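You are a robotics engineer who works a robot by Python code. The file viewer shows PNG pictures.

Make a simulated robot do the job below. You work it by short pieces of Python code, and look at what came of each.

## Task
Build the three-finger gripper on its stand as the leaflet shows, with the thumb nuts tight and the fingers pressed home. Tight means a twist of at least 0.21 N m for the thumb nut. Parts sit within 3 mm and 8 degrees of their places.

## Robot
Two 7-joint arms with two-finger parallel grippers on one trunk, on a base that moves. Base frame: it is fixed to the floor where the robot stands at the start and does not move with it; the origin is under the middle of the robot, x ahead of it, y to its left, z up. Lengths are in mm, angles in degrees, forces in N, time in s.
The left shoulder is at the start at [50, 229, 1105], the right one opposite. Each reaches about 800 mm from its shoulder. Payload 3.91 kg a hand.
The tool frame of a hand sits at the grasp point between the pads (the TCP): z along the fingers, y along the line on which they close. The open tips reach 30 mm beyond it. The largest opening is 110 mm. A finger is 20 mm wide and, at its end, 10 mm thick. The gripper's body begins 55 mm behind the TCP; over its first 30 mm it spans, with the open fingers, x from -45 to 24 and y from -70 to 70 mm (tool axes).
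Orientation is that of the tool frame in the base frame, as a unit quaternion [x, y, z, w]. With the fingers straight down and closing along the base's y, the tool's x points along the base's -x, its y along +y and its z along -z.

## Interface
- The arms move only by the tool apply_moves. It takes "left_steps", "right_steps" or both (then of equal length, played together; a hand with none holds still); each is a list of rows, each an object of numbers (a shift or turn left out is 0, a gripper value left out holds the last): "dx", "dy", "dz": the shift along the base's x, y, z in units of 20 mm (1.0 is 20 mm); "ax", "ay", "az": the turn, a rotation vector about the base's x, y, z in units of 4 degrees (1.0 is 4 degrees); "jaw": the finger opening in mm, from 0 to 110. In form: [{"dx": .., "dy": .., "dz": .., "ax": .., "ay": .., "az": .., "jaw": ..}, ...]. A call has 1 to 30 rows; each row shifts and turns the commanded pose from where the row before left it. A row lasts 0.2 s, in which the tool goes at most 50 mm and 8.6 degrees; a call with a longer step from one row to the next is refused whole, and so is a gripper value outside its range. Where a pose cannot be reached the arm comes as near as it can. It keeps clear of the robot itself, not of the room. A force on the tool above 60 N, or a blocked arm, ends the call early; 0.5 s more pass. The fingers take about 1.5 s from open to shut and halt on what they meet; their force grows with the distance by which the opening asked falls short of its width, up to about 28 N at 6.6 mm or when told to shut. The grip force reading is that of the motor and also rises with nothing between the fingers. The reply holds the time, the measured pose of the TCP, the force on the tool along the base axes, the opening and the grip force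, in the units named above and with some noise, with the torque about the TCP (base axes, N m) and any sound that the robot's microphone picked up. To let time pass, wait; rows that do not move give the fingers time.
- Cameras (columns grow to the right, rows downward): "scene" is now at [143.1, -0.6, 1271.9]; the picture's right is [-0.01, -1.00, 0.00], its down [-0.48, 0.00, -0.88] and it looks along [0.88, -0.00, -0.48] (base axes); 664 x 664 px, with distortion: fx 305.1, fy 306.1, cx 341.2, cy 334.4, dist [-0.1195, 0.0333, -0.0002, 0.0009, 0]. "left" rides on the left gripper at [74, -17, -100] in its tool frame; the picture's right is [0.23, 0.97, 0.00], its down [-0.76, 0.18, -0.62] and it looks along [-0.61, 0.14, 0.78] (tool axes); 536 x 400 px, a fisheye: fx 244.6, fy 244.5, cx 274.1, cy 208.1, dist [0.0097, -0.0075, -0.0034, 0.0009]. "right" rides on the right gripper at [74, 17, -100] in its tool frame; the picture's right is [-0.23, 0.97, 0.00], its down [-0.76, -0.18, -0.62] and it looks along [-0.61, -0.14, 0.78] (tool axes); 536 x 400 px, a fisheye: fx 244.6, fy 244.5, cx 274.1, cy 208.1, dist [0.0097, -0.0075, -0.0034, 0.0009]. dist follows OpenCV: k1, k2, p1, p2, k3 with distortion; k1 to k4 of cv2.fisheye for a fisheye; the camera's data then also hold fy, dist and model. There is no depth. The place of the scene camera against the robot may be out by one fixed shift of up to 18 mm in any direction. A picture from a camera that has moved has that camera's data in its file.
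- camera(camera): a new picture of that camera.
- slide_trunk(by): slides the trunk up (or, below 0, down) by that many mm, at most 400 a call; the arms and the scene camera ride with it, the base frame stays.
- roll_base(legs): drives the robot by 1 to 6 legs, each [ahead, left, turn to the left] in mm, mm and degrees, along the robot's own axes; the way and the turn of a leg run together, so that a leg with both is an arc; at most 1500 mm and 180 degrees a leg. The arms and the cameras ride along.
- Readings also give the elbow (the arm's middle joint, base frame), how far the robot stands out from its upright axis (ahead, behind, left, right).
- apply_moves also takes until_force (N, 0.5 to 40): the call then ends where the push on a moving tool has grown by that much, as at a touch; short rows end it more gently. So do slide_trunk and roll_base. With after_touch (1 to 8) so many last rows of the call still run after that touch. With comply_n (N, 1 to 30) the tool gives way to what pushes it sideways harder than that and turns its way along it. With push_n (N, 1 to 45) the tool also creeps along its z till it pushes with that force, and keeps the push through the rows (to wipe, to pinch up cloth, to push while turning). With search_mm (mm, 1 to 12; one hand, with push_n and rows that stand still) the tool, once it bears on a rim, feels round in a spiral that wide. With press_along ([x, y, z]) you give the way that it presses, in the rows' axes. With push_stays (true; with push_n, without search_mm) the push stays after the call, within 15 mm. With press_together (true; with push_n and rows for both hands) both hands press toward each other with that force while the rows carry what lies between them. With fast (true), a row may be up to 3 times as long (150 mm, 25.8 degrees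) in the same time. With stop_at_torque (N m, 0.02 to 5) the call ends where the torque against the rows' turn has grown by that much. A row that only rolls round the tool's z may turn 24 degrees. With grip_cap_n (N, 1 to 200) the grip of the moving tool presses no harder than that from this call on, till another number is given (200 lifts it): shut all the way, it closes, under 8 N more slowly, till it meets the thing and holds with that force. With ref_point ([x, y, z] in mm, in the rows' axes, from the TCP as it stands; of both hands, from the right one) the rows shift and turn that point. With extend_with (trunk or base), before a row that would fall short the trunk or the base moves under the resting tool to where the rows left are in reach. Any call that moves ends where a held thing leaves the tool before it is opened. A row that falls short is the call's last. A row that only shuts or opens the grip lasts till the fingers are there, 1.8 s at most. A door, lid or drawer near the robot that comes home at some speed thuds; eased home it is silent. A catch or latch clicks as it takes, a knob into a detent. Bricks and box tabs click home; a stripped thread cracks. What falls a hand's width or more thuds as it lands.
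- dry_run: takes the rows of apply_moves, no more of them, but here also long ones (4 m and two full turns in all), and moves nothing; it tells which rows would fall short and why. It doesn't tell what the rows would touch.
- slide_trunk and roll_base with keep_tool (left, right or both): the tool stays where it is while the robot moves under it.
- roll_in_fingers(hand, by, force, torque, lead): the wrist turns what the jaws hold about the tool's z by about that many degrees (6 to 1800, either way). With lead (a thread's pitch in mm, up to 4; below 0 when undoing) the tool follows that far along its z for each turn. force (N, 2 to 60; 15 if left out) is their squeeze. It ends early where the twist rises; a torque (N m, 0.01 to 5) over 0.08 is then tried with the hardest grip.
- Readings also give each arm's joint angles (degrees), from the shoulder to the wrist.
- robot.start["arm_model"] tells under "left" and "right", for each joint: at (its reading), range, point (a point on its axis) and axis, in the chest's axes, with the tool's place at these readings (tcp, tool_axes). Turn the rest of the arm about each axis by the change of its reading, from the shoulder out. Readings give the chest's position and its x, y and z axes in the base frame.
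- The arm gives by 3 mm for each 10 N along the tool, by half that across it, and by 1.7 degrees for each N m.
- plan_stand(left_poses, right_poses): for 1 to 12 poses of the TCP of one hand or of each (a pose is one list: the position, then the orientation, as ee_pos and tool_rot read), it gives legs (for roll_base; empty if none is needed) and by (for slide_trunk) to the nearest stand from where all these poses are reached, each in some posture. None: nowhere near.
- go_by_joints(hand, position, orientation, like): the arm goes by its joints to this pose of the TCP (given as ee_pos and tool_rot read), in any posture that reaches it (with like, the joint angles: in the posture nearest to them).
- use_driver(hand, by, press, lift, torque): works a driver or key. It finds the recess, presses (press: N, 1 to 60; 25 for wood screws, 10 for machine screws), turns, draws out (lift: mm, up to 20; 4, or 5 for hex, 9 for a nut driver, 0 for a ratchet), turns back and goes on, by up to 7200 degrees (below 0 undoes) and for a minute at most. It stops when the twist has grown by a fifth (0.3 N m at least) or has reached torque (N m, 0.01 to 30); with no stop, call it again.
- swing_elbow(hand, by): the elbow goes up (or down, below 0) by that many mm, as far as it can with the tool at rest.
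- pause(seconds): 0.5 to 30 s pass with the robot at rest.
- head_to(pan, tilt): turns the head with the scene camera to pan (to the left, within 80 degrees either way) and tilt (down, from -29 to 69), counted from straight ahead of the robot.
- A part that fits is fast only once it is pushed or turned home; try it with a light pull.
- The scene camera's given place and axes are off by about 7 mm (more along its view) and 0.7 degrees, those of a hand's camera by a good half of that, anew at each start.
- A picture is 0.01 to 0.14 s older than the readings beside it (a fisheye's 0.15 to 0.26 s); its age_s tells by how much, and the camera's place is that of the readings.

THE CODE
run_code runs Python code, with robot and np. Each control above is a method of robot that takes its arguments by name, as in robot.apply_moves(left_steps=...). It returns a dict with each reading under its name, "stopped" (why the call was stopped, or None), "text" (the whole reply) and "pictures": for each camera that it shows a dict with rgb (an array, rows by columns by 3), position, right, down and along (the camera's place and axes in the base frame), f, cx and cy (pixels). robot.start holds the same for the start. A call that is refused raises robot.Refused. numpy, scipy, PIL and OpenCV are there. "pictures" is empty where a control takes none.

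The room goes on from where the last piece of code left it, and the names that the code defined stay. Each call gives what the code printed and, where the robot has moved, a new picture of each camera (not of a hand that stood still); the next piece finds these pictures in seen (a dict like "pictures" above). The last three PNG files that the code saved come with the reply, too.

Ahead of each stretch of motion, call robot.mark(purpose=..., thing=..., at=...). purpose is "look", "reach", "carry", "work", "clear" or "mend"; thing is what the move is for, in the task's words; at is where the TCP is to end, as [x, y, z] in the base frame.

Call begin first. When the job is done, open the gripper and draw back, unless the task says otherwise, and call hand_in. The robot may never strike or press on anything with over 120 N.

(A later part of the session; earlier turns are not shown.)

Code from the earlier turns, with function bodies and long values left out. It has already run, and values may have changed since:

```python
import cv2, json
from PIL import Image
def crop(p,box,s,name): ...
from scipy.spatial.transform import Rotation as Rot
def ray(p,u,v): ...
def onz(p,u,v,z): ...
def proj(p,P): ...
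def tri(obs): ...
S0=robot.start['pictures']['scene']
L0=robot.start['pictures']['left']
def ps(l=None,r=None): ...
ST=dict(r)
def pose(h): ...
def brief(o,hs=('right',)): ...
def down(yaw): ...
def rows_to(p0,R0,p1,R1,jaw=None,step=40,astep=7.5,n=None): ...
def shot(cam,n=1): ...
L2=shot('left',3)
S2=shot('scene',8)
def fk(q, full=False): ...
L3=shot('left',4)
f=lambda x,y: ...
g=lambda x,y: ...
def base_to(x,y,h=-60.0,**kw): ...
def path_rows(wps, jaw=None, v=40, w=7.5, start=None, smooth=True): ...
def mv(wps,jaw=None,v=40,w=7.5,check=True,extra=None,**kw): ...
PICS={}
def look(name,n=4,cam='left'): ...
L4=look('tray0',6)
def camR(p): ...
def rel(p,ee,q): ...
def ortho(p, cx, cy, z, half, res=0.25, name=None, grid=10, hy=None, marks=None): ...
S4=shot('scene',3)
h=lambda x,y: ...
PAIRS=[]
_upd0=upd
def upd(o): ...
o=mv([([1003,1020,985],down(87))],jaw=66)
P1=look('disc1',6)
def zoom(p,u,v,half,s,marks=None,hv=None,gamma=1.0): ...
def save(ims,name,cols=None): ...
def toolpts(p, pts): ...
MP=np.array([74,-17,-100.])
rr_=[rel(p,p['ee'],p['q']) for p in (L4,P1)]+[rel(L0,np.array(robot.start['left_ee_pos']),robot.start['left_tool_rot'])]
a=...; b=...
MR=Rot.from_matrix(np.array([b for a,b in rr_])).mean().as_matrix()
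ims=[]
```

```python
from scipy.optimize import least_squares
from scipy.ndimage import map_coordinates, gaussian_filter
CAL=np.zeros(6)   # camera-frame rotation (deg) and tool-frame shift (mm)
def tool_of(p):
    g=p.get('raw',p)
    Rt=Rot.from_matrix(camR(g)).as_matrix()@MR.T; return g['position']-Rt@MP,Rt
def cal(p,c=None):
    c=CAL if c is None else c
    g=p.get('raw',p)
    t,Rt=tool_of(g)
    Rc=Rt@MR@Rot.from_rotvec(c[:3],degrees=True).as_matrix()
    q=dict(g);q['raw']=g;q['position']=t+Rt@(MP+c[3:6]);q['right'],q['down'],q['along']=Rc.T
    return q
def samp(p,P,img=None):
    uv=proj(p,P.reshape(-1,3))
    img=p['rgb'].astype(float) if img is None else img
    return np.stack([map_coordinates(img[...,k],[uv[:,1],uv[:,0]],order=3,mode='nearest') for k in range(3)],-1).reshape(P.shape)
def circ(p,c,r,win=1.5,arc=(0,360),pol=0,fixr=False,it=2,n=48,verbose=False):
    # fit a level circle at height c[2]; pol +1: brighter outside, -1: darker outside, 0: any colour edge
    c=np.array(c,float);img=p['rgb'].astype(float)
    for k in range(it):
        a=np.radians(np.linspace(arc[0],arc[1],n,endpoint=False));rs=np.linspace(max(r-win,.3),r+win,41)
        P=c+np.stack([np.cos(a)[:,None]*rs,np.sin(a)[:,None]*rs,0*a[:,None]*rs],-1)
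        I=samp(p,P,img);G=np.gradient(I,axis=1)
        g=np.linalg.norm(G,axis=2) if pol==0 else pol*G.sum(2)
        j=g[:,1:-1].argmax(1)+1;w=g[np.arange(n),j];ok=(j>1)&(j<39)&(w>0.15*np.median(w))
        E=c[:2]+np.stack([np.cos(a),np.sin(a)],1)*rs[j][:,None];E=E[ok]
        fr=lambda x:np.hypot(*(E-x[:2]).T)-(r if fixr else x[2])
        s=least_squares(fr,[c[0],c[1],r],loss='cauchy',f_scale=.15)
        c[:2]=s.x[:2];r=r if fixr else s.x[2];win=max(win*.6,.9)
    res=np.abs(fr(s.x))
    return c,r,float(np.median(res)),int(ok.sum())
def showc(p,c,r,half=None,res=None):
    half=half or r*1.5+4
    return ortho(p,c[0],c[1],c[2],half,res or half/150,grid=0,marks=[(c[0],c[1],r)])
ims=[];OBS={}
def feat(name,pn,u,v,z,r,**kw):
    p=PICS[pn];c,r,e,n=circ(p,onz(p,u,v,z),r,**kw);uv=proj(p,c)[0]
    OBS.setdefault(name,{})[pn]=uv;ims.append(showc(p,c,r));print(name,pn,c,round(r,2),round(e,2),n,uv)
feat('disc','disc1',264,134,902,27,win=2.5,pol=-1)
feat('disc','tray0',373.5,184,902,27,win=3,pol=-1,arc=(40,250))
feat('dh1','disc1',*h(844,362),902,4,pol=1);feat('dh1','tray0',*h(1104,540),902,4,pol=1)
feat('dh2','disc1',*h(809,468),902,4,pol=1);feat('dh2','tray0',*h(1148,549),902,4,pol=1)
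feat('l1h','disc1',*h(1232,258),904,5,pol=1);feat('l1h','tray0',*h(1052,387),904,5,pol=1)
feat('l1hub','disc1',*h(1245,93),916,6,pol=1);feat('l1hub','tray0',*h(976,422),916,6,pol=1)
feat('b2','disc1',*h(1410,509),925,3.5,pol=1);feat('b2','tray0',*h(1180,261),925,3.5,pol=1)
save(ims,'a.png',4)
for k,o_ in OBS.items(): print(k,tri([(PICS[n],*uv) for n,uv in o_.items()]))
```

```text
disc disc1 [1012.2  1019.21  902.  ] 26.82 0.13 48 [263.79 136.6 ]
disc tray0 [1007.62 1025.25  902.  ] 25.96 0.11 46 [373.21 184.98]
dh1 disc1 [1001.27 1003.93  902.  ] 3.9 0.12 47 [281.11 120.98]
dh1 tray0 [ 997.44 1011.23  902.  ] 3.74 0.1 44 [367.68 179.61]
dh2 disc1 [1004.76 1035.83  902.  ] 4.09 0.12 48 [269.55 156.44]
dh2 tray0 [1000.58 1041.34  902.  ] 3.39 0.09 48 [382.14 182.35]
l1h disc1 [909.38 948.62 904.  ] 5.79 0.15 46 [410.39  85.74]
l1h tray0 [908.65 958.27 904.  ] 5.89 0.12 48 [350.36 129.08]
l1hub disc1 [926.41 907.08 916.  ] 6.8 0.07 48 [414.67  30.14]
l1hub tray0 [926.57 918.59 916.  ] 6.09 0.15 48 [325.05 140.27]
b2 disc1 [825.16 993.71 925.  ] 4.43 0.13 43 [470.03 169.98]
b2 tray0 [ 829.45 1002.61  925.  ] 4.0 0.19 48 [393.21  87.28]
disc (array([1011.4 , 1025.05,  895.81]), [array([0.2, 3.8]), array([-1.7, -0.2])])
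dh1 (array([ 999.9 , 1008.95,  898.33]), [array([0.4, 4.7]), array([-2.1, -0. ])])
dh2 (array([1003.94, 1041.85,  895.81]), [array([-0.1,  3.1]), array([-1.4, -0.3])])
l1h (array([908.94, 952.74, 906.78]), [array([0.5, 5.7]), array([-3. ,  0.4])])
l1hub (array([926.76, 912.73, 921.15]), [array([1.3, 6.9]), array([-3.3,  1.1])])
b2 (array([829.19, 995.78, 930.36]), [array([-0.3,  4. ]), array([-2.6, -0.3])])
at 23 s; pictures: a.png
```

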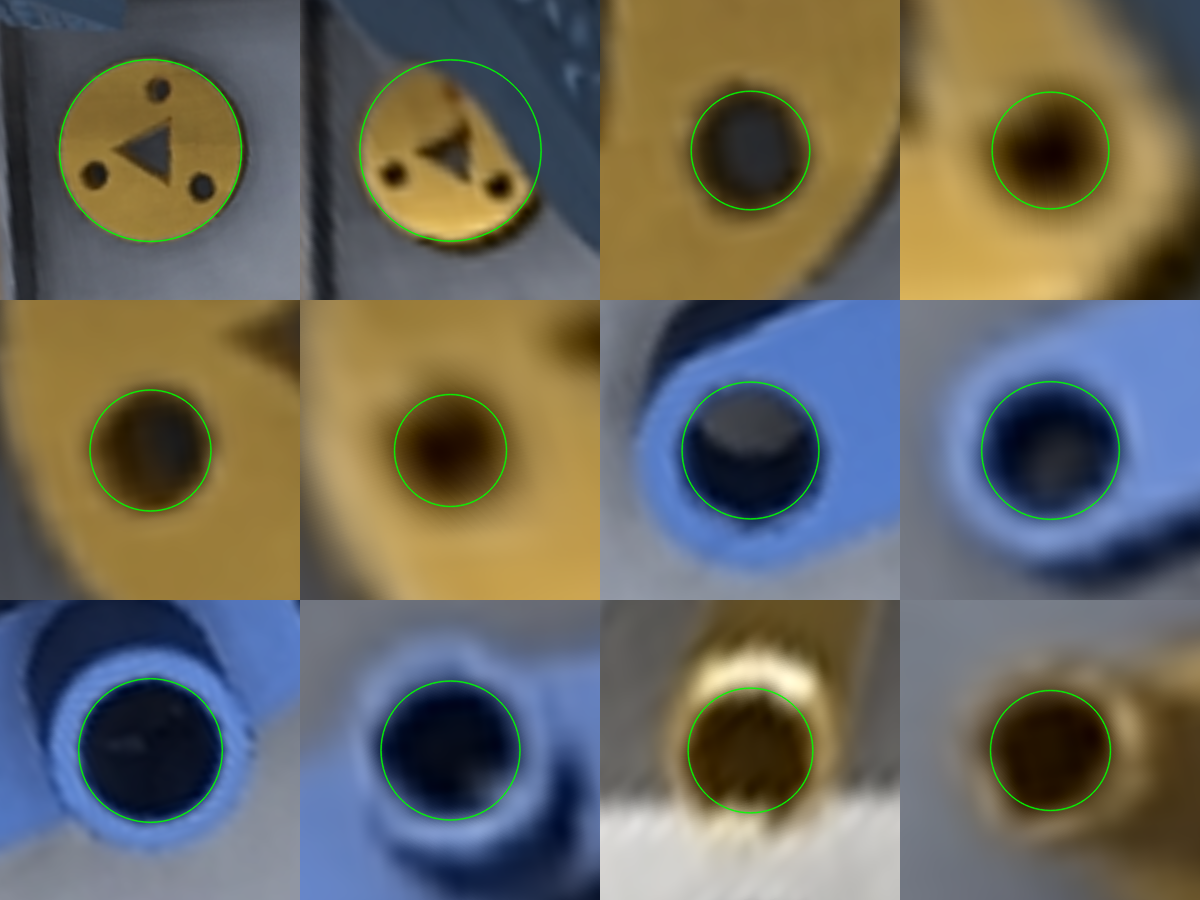

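```python
PICS['L2']=L2;PICS['L3']=L3;ims=[]
k5=lambda x,y:(140+x/5-.5,170+y/5-.5)
feat('l2h','L2',*k5(314,287),904,5,pol=1,win=2.5);feat('l2h','tray0',*h(368,238),904,5,pol=1)
feat('l2hub','L2',*k5(393,267),916,6,pol=1,win=2.5);feat('l2hub','tray0',*h(399,173),916,6,pol=1)
feat('l2p','L2',*k5(441,221),904,4,pol=1,win=2.5);feat('l2p','tray0',*h(437,133),904,4,pol=1)
feat('cv','L2',*k5(692,326),900,4,pol=1,win=2.5);feat('cv','tray0',*h(653,182),900,4,pol=1)
feat('n1','L2',*k5(928,318),915,4,pol=1,win=2.5);feat('n1','tray0',*h(848,96),915,4,pol=1)
feat('n2','L2',*k5(198,268),915,4,pol=1,win=2.5);feat('n2','tray0',*h(285,239),915,4,pol=1)
save(ims,'a.png',4)
FING=[(110,-1,1,182.2,134.2),(110,-1,-1,181.2,163.3),(110,1,1,364.8,170.6),(110,1,-1,352.8,194.5),
      (80,-1,1,206.8,137.6),(80,1,1,343.3,165.0),(80,1,-1,332.3,190.3),(66,-1,1,218.6,139.5),(66,1,1,332.5,163),(66,1,-1,322.5,188.7)]
def ba(names=None,wf=1.0,verbose=True,prior=True,extra=None):
    names=[k for k in (names or OBS) if len(OBS[k])>1]
    X0=[tri([(cal(PICS[n]),*uv) for n,uv in OBS[k].items()])[0] for k in names]
    def res(x,lab=False):
        c=x[:6];e,w,zt=x[6:9];r=[];L=[]
        cp={n:cal(PICS[n],c) for n in set(sum([list(OBS[k]) for k in names],[]))}
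        for i,k in enumerate(names):
            for n,uv in OBS[k].items():
                d=proj(cp[n],x[9+3*i:12+3*i])[0]-uv;r+=list(d/.3);L.append((k,n,d))
        p=cal(P1,c);t,Rt=tool_of(P1)
        for j,sy,sx,u,v in FING:
            d=proj(p,t+Rt@[sx*w,sy*(j/2+e),zt])[0]-[u,v];r+=list(wf*d/.6);L.append(('fing',(j,sy,sx),d))
        r+=list(c[:3]/.6)+list(c[3:]/4)+[e/1.,(w-10)/1,(zt-30)/.7]
        return L if lab else np.array(r)
    s=least_squares(res,np.concatenate([CAL,[0,10,30]]+X0),loss='soft_l1')
    sd=np.sqrt(np.diag(np.linalg.inv(s.jac.T@s.jac)))
    print('cal',s.x[:9],'sd',sd[:9])
    if verbose:
        for l in res(s.x,True): print(l)
    X={k:s.x[9+3*i:12+3*i] for i,k in enumerate(names)}
    return s.x[:6],X
c_,X=ba()
for k in X: print(k,X[k])
```

```text
l2h L2 [838.59 613.67 904.  ] 4.96 0.18 47 [202.46 227.14]
l2h tray0 [830.67 606.84 904.  ] 5.51 0.17 44 [122.    79.12]
l2hub L2 [809.13 644.13 916.  ] 5.77 0.31 48 [217.54 223.47]
l2hub tray0 [799.45 636.77 916.  ] 6.27 0.14 48 [132.27  57.58]
l2p L2 [791.9 659.9 904. ] 3.47 0.13 48 [227.74 214.1 ]
l2p tray0 [782.91 653.49 904.  ] 3.61 0.12 48 [145.35  44.25]
cv L2 [825.76 765.15 900.  ] 3.26 0.36 48 [277.88 235.02]
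cv tray0 [818.26 759.59 900.  ] 4.63 0.07 48 [217.32  60.48]
n1 L2 [786.19 851.17 915.  ] 4.71 0.13 48 [325.82 233.65]
n1 tray0 [776.6  845.53 915.  ] 4.93 0.1 48 [282.61  31.75]
n2 L2 [830.25 568.46 915.  ] 3.87 0.25 48 [179.28 223.49]
n2 tray0 [819.97 560.   915.  ] 4.25 0.06 48 [94.54 78.99]
cal [-0.38  0.1   0.55 -6.07  0.98  2.74  0.93  9.68 29.93] sd [0.21 0.13 0.13 0.9  0.35 1.17 0.37 0.16 0.7 ]
('disc', 'disc1', array([-0.  , -0.06]))
('disc', 'tray0', array([0.16, 0.01]))
('dh1', 'disc1', array([0.  , 0.02]))
('dh1', 'tray0', array([-0.05, -0.  ]))
('dh2', 'disc1', array([ 0.  , -0.04]))
('dh2', 'tray0', array([0.1 , 0.02]))
('l1h', 'disc1', array([-0.  ,  0.03]))
('l1h', 'tray0', array([-0.07,  0.01]))
('l1hub', 'disc1', array([-0.  , -0.01]))
('l1hub', 'tray0', array([ 0.03, -0.01]))
('b2', 'disc1', array([-0.01,  0.1 ]))
('b2', 'tray0', array([-0.18, -0.01]))
('l2h', 'L2', array([-0.02,  0.01]))
('l2h', 'tray0', array([ 0.01, -0.01]))
('l2hub', 'L2', array([ 0.03, -0.01]))
('l2hub', 'tray0', array([-0.02,  0.01]))
('l2p', 'L2', array([ 0.11, -0.05]))
('l2p', 'tray0', array([-0.08,  0.04]))
('cv', 'L2', array([-0.06,  0.02]))
('cv', 'tray0', array([ 0.04, -0.02]))
('n1', 'L2', array([-0.01,  0.  ]))
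('n1', 'tray0', array([ 0.01, -0.  ]))
('n2', 'L2', array([-0.01,  0.01]))
('n2', 'tray0', array([ 0.01, -0.01]))
('fing', (110, -1, 1), array([-0.2, -0.1]))
('fing', (110, -1, -1), array([-0.12, -0.27]))
('fing', (110, 1, 1), array([-0.32, -0.11]))
('fing', (110, 1, -1), array([-0.  ,  0.33]))
('fing', (80, -1, 1), array([0.13, 0.17]))
('fing', (80, 1, 1), array([-0.04,  0.12]))
('fing', (80, 1, -1), array([0.12, 0.24]))
('fing', (66, -1, 1), array([0.28, 0.18]))
('fing', (66, 1, 1), array([ 0.27, -0.42]))
('fing', (66, 1, -1), array([-0.09, -0.21]))
disc [1010.84 1021.2   912.11]
dh1 [1000.58 1007.    912.43]
dh2 [1004.   1036.67  912.37]
l1h [914.12 956.14 913.57]
l1hub [930.74 917.39 925.94]
b2 [837.31 998.39 935.45]
l2h [836.19 617.17 911.97]
l2hub [806.16 647.07 925.26]
l2p [790.46 662.63 912.63]
cv [825.18 764.59 908.85]
n1 [785.48 847.6  925.73]
n2 [825.32 573.93 924.61]
at 23 s; pictures: a.png
```

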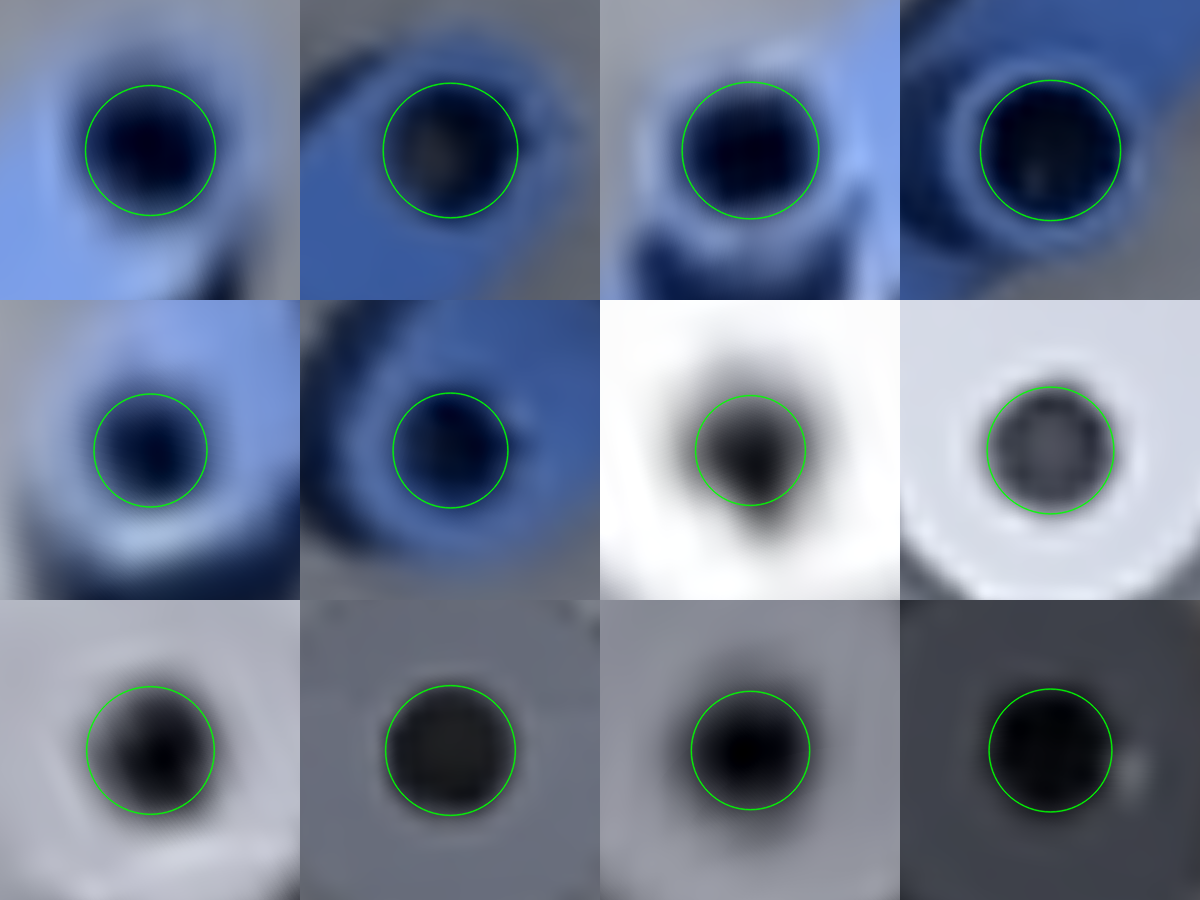

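```python
CAL=c_
for n in PICS: PICS[n]=cal(PICS[n])
NOW={}
def look(name,n=4):
    p=cal(shot('left',n));p['jaw']=ST['left_opening'];PICS[name]=p
    t,Rt=tool_of(p);p['t']=t;p['Rt']=Rt
    return p
def pose(h_='left'):
    p=robot.camera(camera='left')['pictures']['left'];t,Rt=tool_of(p)
    return t,Rot.from_matrix(Rt)
def yawof(R):
    M=R.as_matrix() if isinstance(R,Rot) else R
    return np.degrees(np.arctan2(-M[1,0],-M[0,0]))
def where():
    t,R=pose();M=R.as_matrix();print('  true TCP',t,'yaw %.2f'%yawof(R),'lean deg',np.degrees(M[:2,2]));return t,R
where()
P1=PICS['disc1']
print(circ(P1,[1010.8,1021.2,912.1],25,pol=-1))
im=ortho(P1,1015,1025,912.1,50,0.1,'a.png')
L4=PICS['tray0']
_=ortho(L4,905,810,913,190,0.4,'b.png',grid=50,hy=300)
```

```text
true TCP [1003.32 1021.18  983.47] yaw 87.13 lean deg [0.23 0.01]
(array([1010.81, 1021.27,  912.1 ]), np.float64(25.02830401922894), 0.10726309278317814, 48)
at 23 s; pictures: a.png, b.png
```

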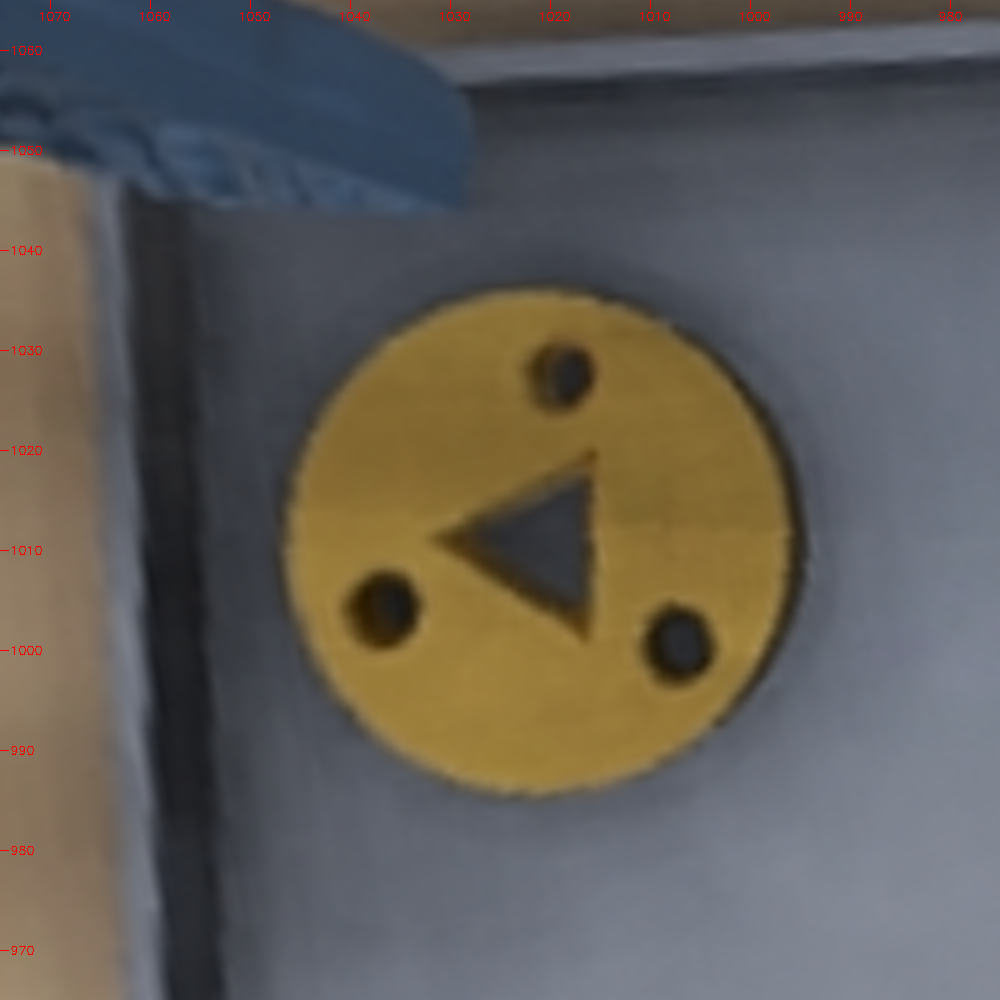

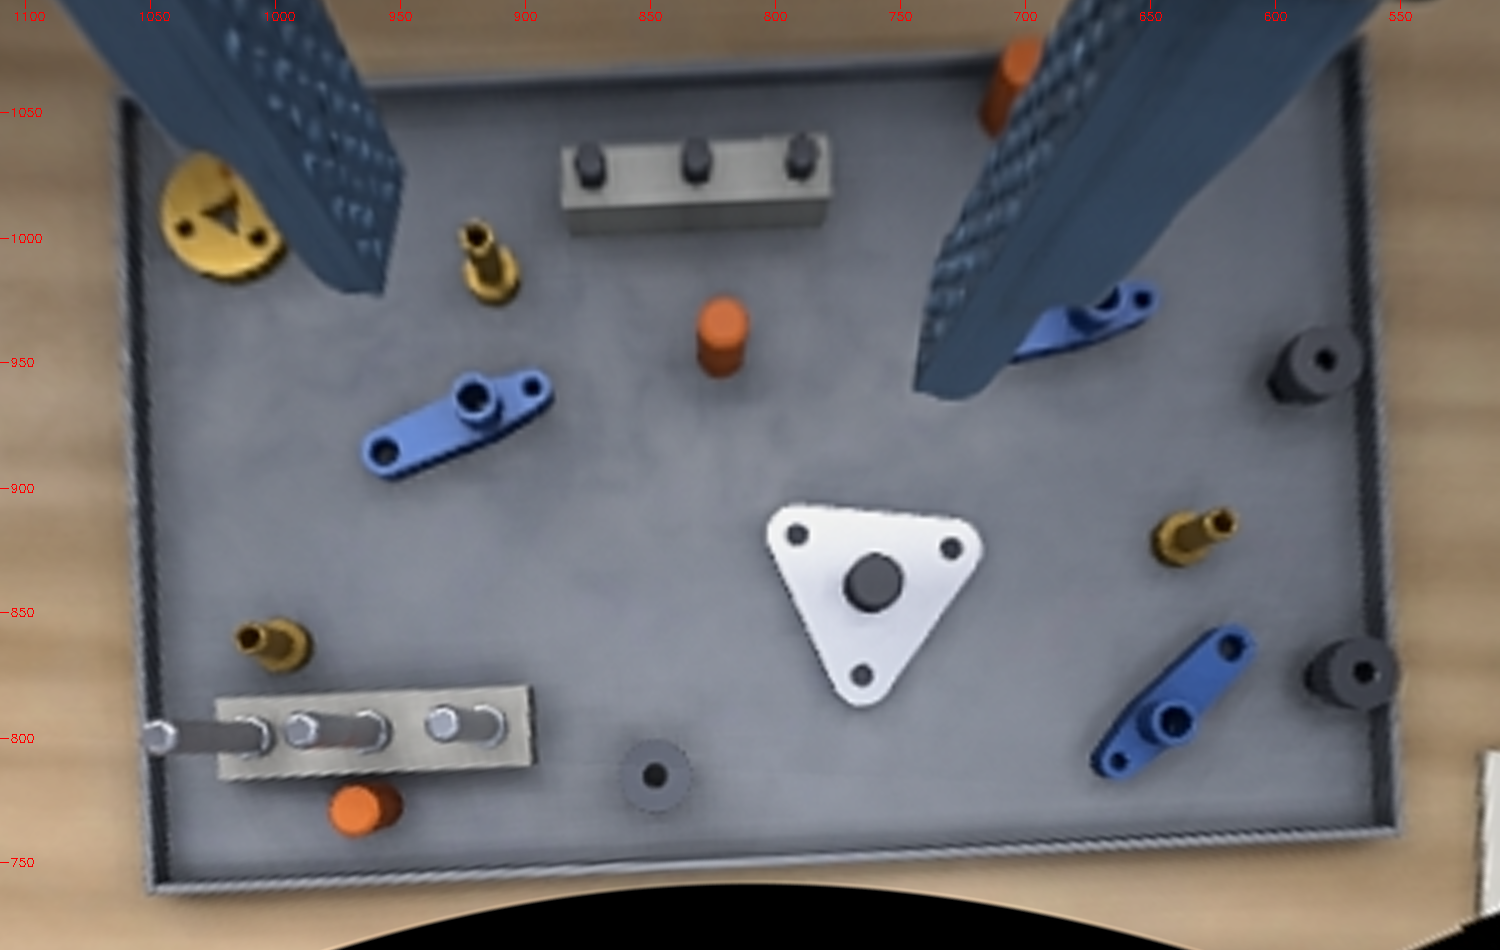

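```python
robot.mark(purpose='reach',thing='drive disc',at=[1010.8,1021.3,935])
mv([([1010.8,1021.3,955],down(87.2)),([1010.8,1021.3,941],None)],jaw=59,v=20)
where()
rows=[dict(dz=-0.06) for i in range(10)]+[dict(dz=0.05)]
o=upd(robot.apply_moves(left_steps=rows,until_force=2.5,after_touch=1));brief(o,('left',));where()
p=look('disc2',4)
crop(p,(140,80,400,260),5,'a.png')
```

```text
t 24.1 stopped None base [222.0, 887.3, -59.9]
 left pos [1011.7, 1018.7, 942.5] z-axis [ 0.01 -0.   -1.  ] yaw 87.1 F [0.5, -0.4, 0.6] T [-0.02, -0.02, -0.01] open 59.1 grip 0.1
  joints [97.0, 80.9, -143.0, 41.9, -51.7, 61.9, -82.4] elbow [741.9, 1055.0, 1259.9]
  > left joints allow a turn about the tool's z of: [90.0, -250.0]
  true TCP [1011.34 1022.1   941.57] yaw 87.13 lean deg [0.13 0.08]
t 26.6 stopped None base [222.0, 887.3, -59.9]
 left pos [1011.4, 1019.8, 936.5] z-axis [ 0.01 -0.   -1.  ] yaw 87.0 F [0.0, -0.3, -0.4] T [0.05, 0.01, -0.03] open 59.1 grip 0.1
  joints [88.6, 81.6, -131.5, 41.4, -55.2, 62.7, -81.7] elbow [741.3, 1054.7, 1252.8]
  > left joints allow a turn about the tool's z of: [90.0, -250.0]
  > a touch in row 8; it went on from row 11
  true TCP [1010.14 1020.56  935.98] yaw 87.06 lean deg [0.24 0.1 ]
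at 27 s; pictures: scene, left, a.png
```

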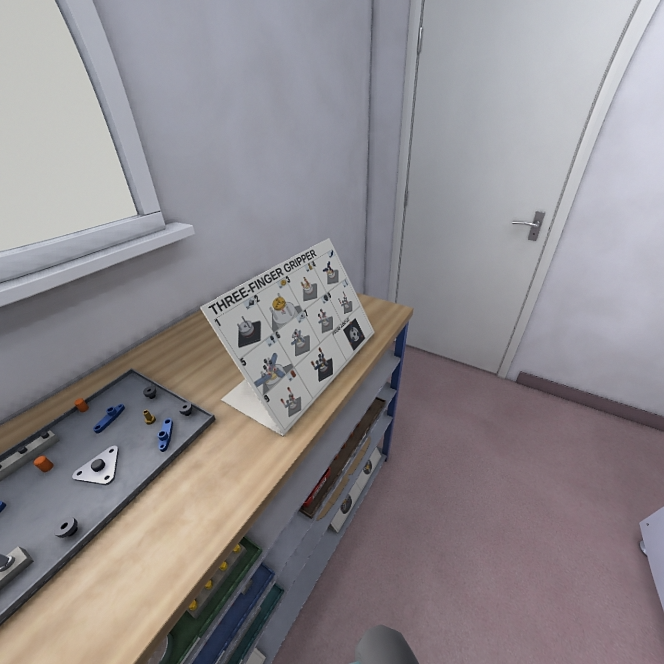

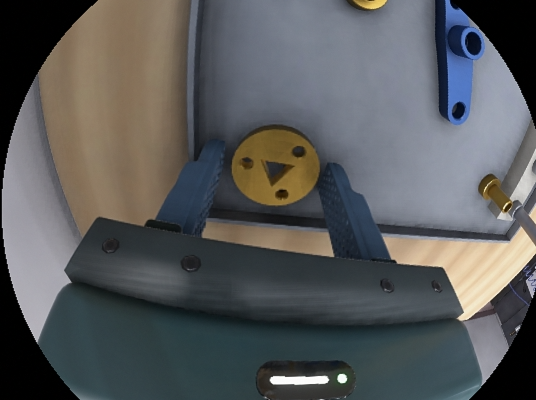

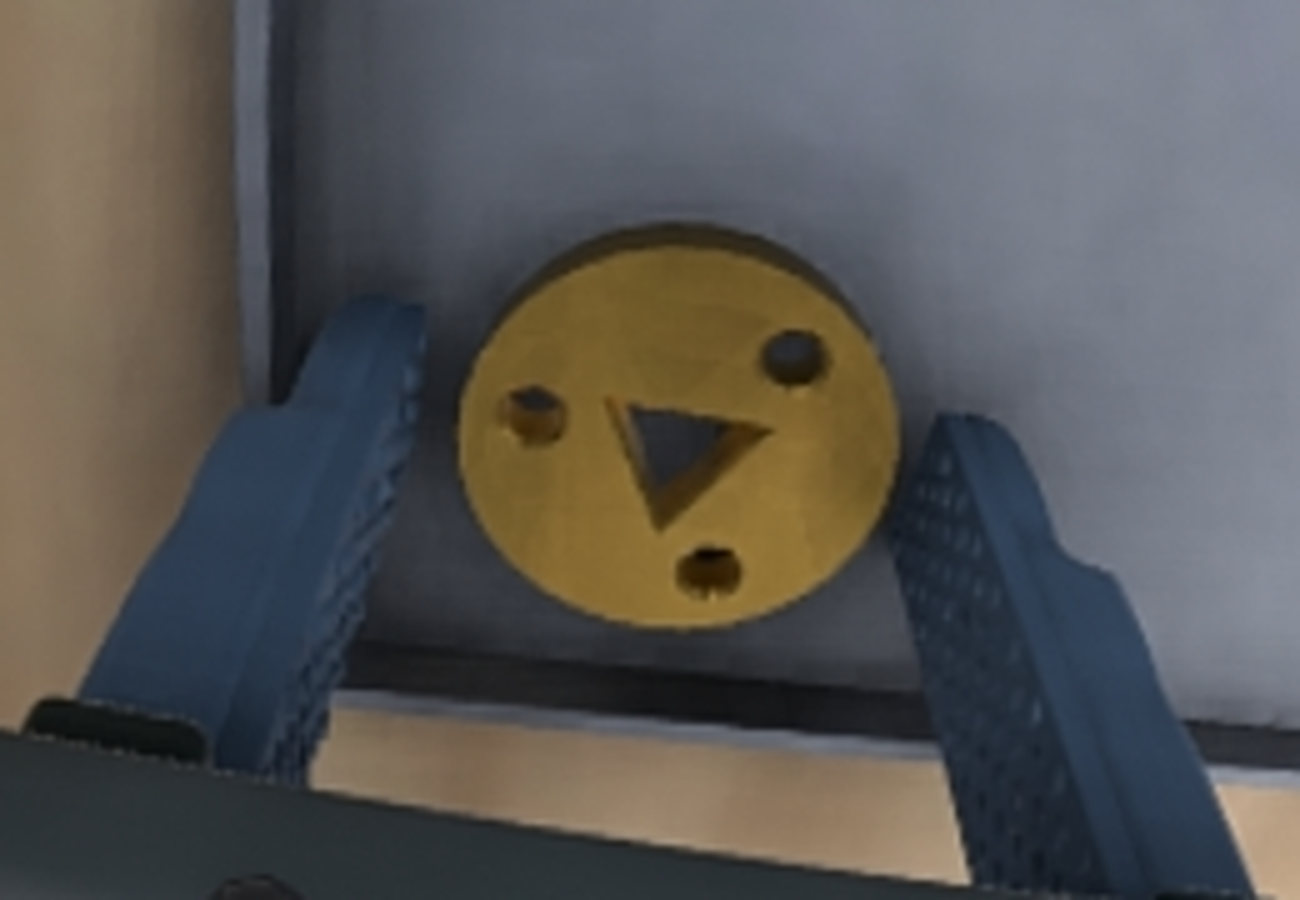

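```python
p=PICS['disc2']
c,r,e,n=circ(p,[1010.8,1021.3,912.1],25,pol=-1);print(c,r,e,n)
OBS['disc']['disc2']=proj(p,c)[0]
ims=[]
for k,rr0,z in (('dh1',3.7,912.3),('dh2',3.7,912.3),('l1h',5.5,913.5),('l1hub',6.3,926),('b2',4,935.5)):
    uv=proj(p,X[k])[0];feat(k,'disc2',uv[0],uv[1],z,rr0,pol=1,win=1.2);print('   pred',uv)
save(ims,'a.png',5)
def jaw(j,**kw):
    o=upd(robot.apply_moves(left_steps=[dict(jaw=float(j))],**kw));brief(o,('left',));return o
jaw(0)
where()
p=look('disc3',4)
print(circ(p,[1010.8,1021.3,912.1],25,pol=-1,arc=(30,150)),circ(p,[1010.8,1021.3,912.1],25,pol=-1))
crop(p,(140,80,400,260),5,'b.png')
```

```text
[1009.42 1020.87  912.1 ] 25.2044086240638 0.09299451941937775 48
dh1 disc2 [ 999.2  1006.41  912.3 ] 3.56 0.09 44 [298.28 151.09]
   pred [295.61 151.72]
dh2 disc2 [1002.91 1036.82  912.3 ] 4.04 0.11 45 [281.22 194.6 ]
   pred [279.5  194.23]
l1h disc2 [913.06 956.15 913.5 ] 6.03 0.15 23 [456.21 109.86]
   pred [455.13 109.28]
l1hub disc2 [929.66 917.31 926.  ] 6.11 0.24 15 [470.81  42.43]
   pred [469.34  41.56]
b2 disc2 [835.3  998.74 935.5 ] 4.21 0.08 25 [507.11 206.95]
   pred [506.22 206.2 ]
t 27.6 stopped None base [222.0, 887.3, -59.9]
 left pos [1011.3, 1019.7, 936.5] z-axis [ 0.01 -0.   -1.  ] yaw 87.0 F [-0.7, -0.2, 0.6] T [0.02, -0.02, 0.04] open 49.4 grip 27.4
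  joints [88.6, 81.6, -131.5, 41.5, -55.3, 62.7, -81.7] elbow [740.2, 1055.9, 1251.1]
  > left joints allow a turn about the tool's z of: [90.0, -250.0]
  true TCP [1010.07 1020.45  935.97] yaw 87.06 lean deg [0.25 0.1 ]
(array([1010.17, 1020.19,  912.1 ]), np.float64(24.84628009669554), 0.09414908125429555, 48) (array([1010.07, 1020.06,  912.1 ]), np.float64(24.99279217478479), 0.10974991380544274, 46)
at 28 s; pictures: scene, left, a.png, b.png
```

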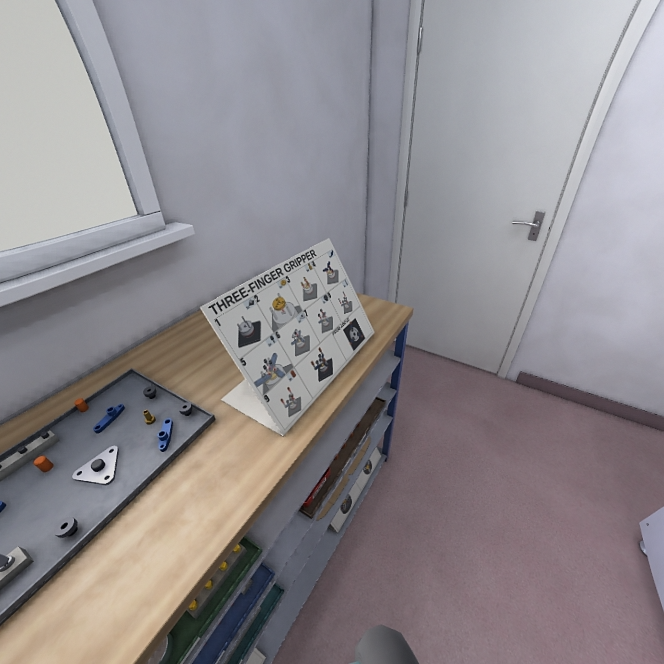

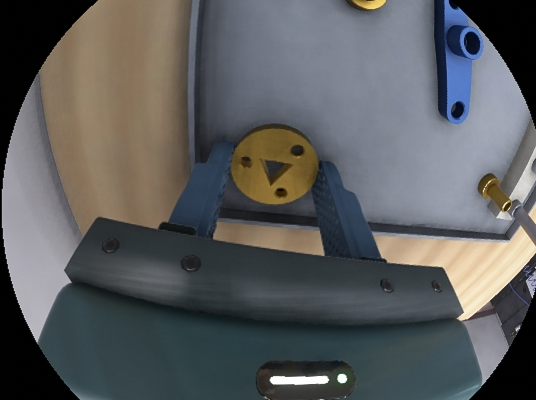

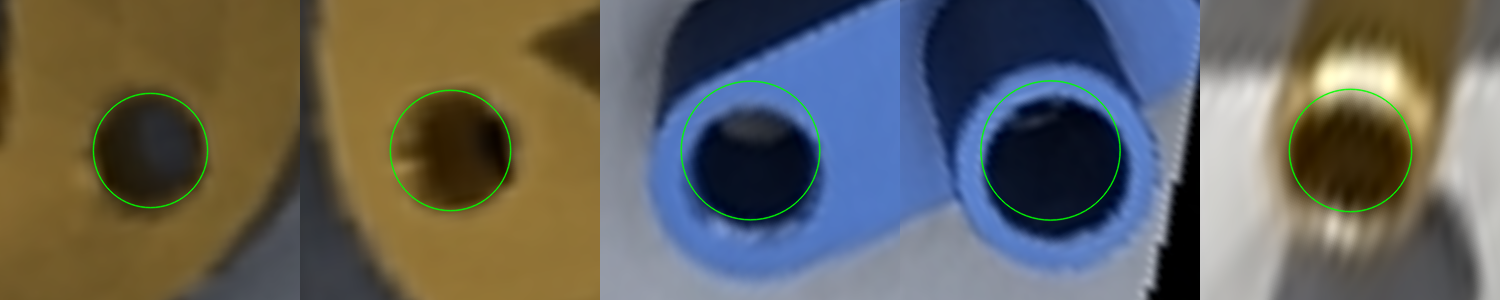

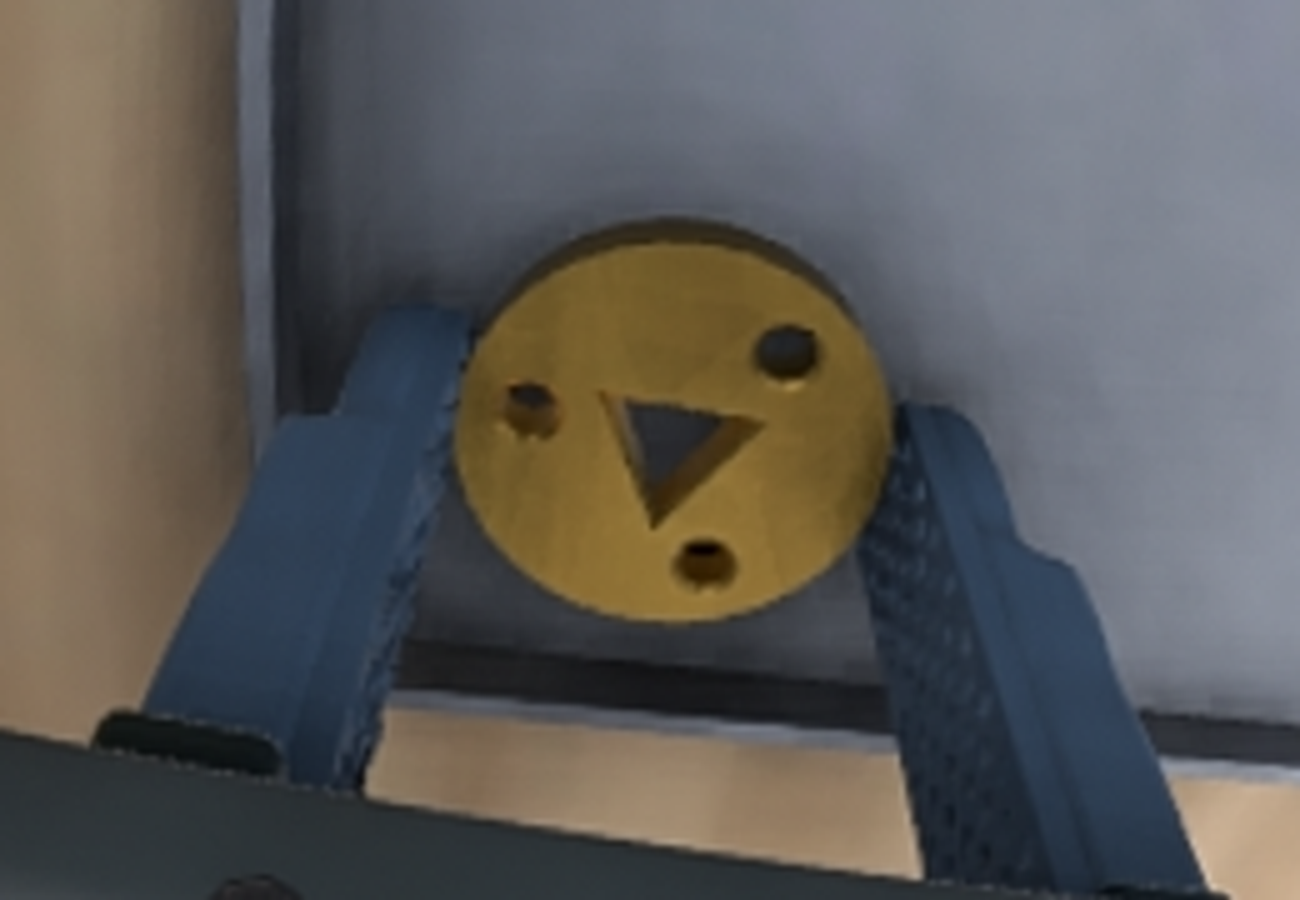

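```python
robot.mark(purpose='carry',thing='drive disc',at=[936,-6,1003])
mv([([1008,1018,985],None),([968,905,1090],down(0))])
where()
def arm_low():
    # lowest clearance of the arm's centre line over the leaflet's top edge (x 740, z 1162)
    P,Rt,pts=fk(ST['left_joint angles'],True);C=np.array(ST['chest axes']).T;c=np.array(ST['chest position'])
    W=(C@pts.T).T+c;best=1e9
    for a,b in ((1,3),(3,5)):
        for s in np.linspace(0,1,30):
            q=W[a]*(1-s)+W[b]*s;best=min(best,np.hypot(q[0]-740,q[2]-1162))
    print('  arm centre line to leaflet top edge %.0f'%best,'shoulder',W[1],'elbow',W[3],'wrist',W[5]);return best
arm_low()
```

```text
t 30.9 stopped None base [222.0, 887.3, -59.9]
 left pos [969.0, 902.5, 1092.5] z-axis [-0.  0. -1.] yaw -0.1 F [0.1, -0.3, -1.1] T [0.02, -0.01, 0.03] open 49.4 grip 27.9
  joints [105.8, 87.9, -105.2, 68.8, -89.7, 90.8, -139.4] elbow [728.7, 1084.7, 1279.4]
  > left joints allow a turn about the tool's z of: [30.0, -310.0]
  true TCP [ 968.56  903.79 1092.06] yaw -0.03 lean deg [-0.14  0.13]
  arm centre line to leaflet top edge 117 shoulder [ 445.6   955.56 1275.28] elbow [ 728.54 1083.84 1278.53] wrist [ 968.92  903.25 1282.6 ]
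at 31 s; pictures: scene, left
```

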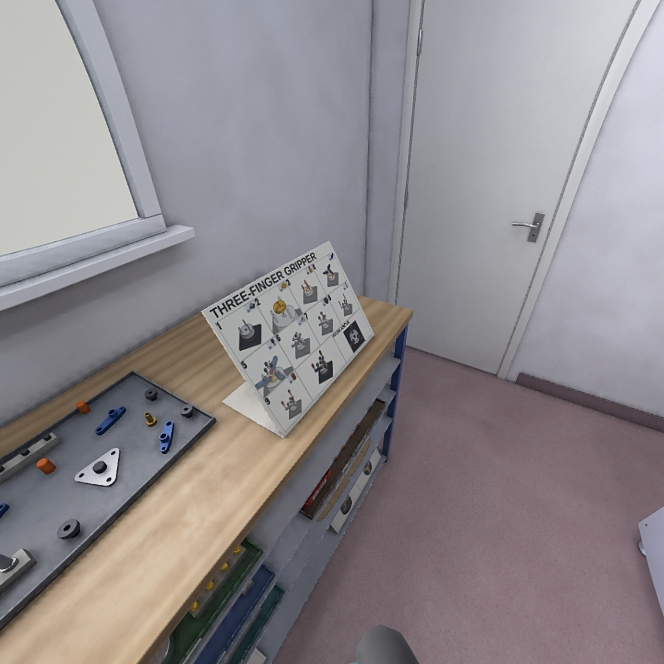

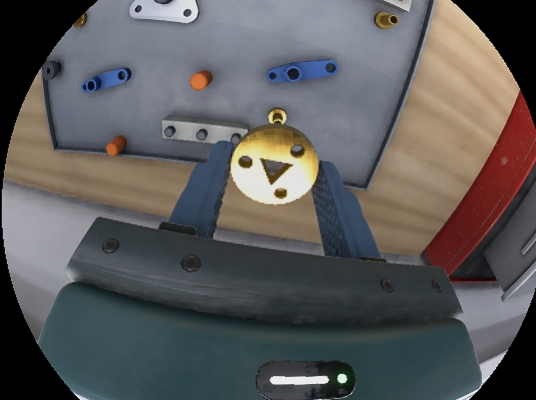

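```python
T1=look('tray1',6)
o=upd(robot.head_to(pan=52,tilt=33))
base_to(222,-15)
where()
p=look('st1',8)
crop(p,(140,0,400,230),5,'a.png')
```

```text
t 37.5 stopped None base [216.9, -42.6, -59.9]
 left pos [965.7, -20.5, 1092.1] z-axis [ 0.  0. -1.] yaw -0.1 F [-0.2, -0.1, -1.5] T [-0.01, -0.02, 0.01] open 49.4 grip 27.8
  joints [105.8, 88.0, -105.2, 68.8, -89.7, 90.8, -139.3] elbow [727.0, 159.1, 1278.1]
  true TCP [ 967.82  -20.81 1092.2 ] yaw -0.06 lean deg [-0.11  0.15]
at 38 s; pictures: scene, right, left, a.png
```

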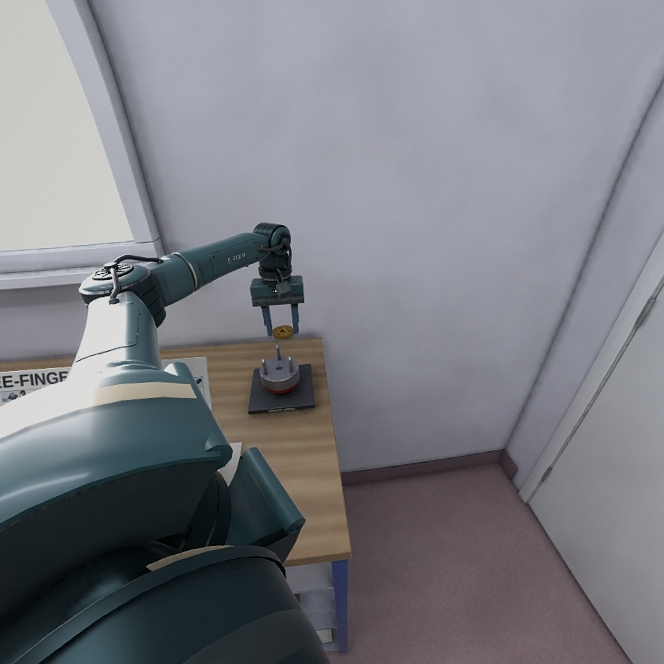

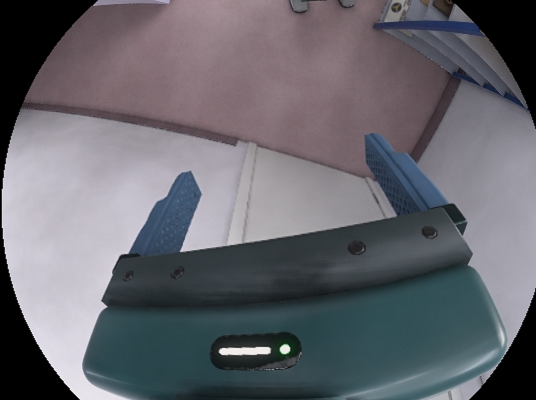

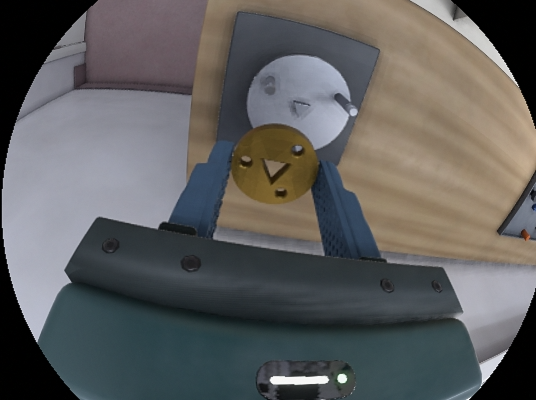

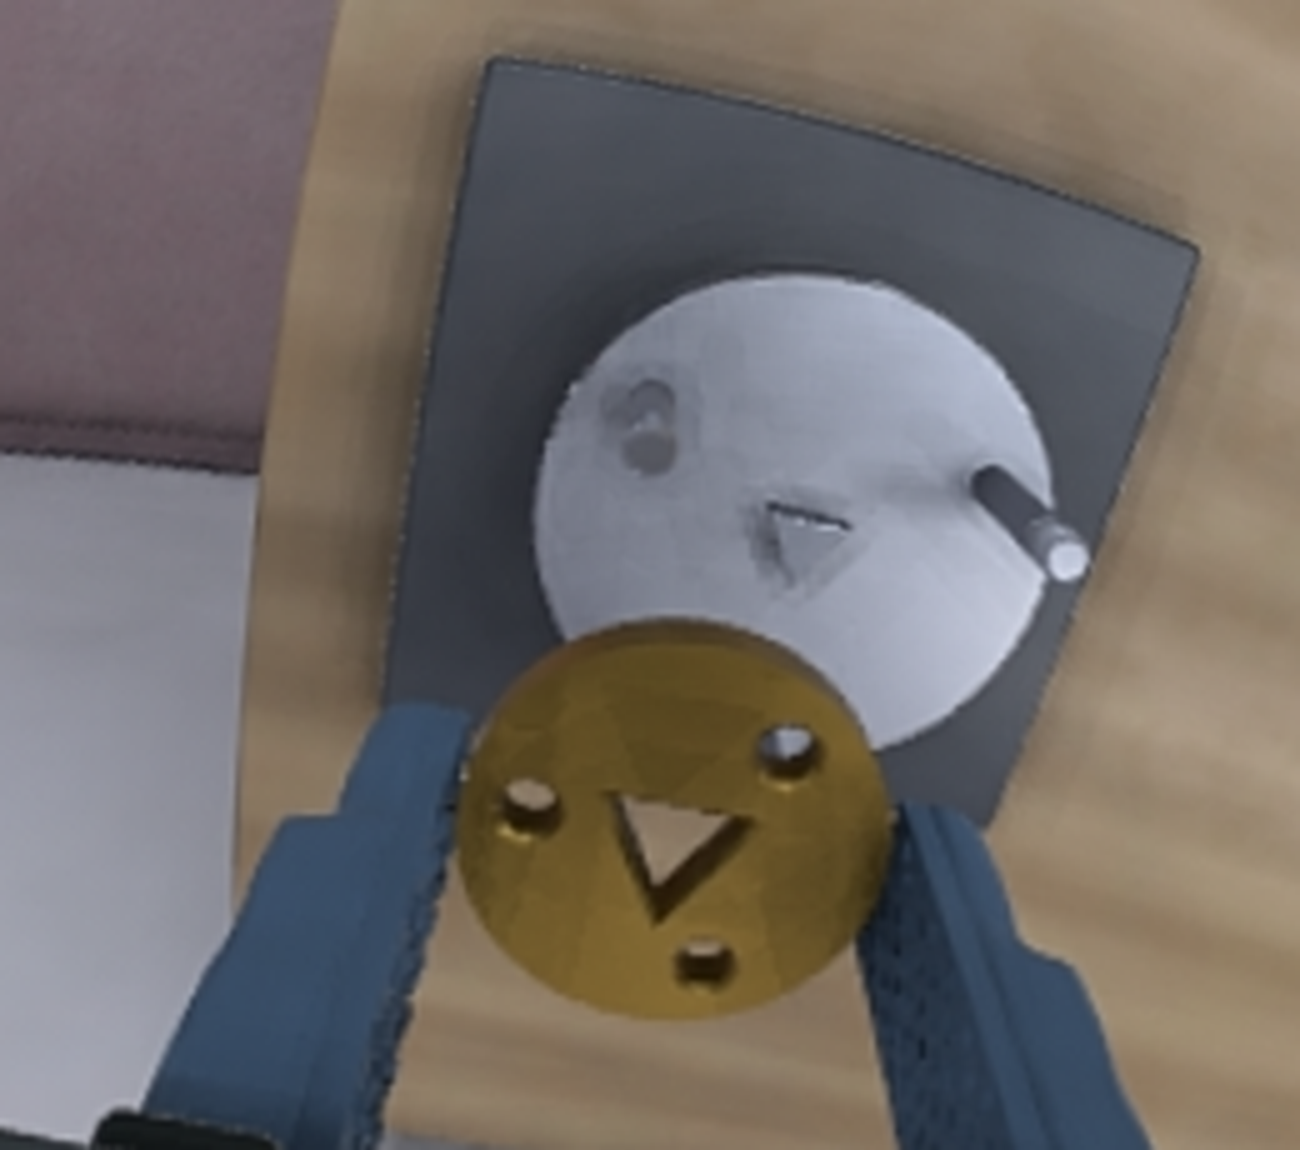

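```python
p=PICS['st1'];L3=PICS['L3']
k=lambda x,y:(140+x/5-.5,y/5-.5)
print('FL top',tri([(p,*k(1067,560)),(L3,*f(683,510))]))
print('FR top',tri([(p,*k(648,450)),(L3,*f(584,598))]))
print('FL foot',tri([(p,*k(988,484)),(L3,*f(683,457))]))
print('plate',tri([(p,*k(490,60)),(L3,*f(438,452))]),tri([(p,*k(1199,250)),(L3,*f(652,243))]))
for z in (970,974,978,982):
    c0=onz(p,*k(797,512),z)
    print(z,circ(p,c0,46,win=3,pol=-1,arc=(60,300),n=90),circ(L3,onz(L3,*f(659,517),z),46,win=4,pol=-1,n=90))
_=ortho(p,938,-6,977,55,0.1,'a.png')
save([zoom(p,301,108,20,20,gamma=1.5),zoom(p,345,106,20,20)],'b.png')
```

```text
FL top (array([ 926.05,   27.29, 1018.89]), [array([ -1.4, -10.3]), array([3.3, 1.7])])
FR top (array([ 926.64,  -34.79, 1019.02]), [array([-2.8, -9.7]), array([3.1, 1. ])])
FL foot (array([927.27,  26.34, 976.22]), [array([-1.2, -6. ]), array([2.3, 0.9])])
plate (array([867.51, -83.87, 907.52]), [array([-3. , -4.2]), array([ 2.3, -0.3])]) (array([866.87,  74.  , 916.32]), [array([-1.4, -5.1]), array([2.6, 0.6])])
970 (array([951.32,  -0.12, 970.  ]), np.float64(47.78078820725572), 0.18404354932857458, 86) (array([940.29,  -8.96, 970.  ]), np.float64(46.990810717734696), 0.37065189974454427, 63)
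974 (array([950.44,  -0.77, 974.  ]), np.float64(46.90693679792683), 0.17898453900508926, 86) (array([938.03,  -6.83, 974.  ]), np.float64(46.558783446795026), 0.42349320907676713, 63)
978 (array([949.49,  -1.44, 978.  ]), np.float64(46.04071340994567), 0.18032619915174308, 86) (array([936.12,  -5.69, 978.  ]), np.float64(47.06382505959197), 0.49121576681137213, 66)
982 (array([948.57,  -2.09, 982.  ]), np.float64(45.16847741705144), 0.17070092719026775, 86) (array([933.65,  -3.35, 982.  ]), np.float64(46.498500485950466), 0.4360887937207991, 66)
at 38 s; pictures: a.png, b.png
```

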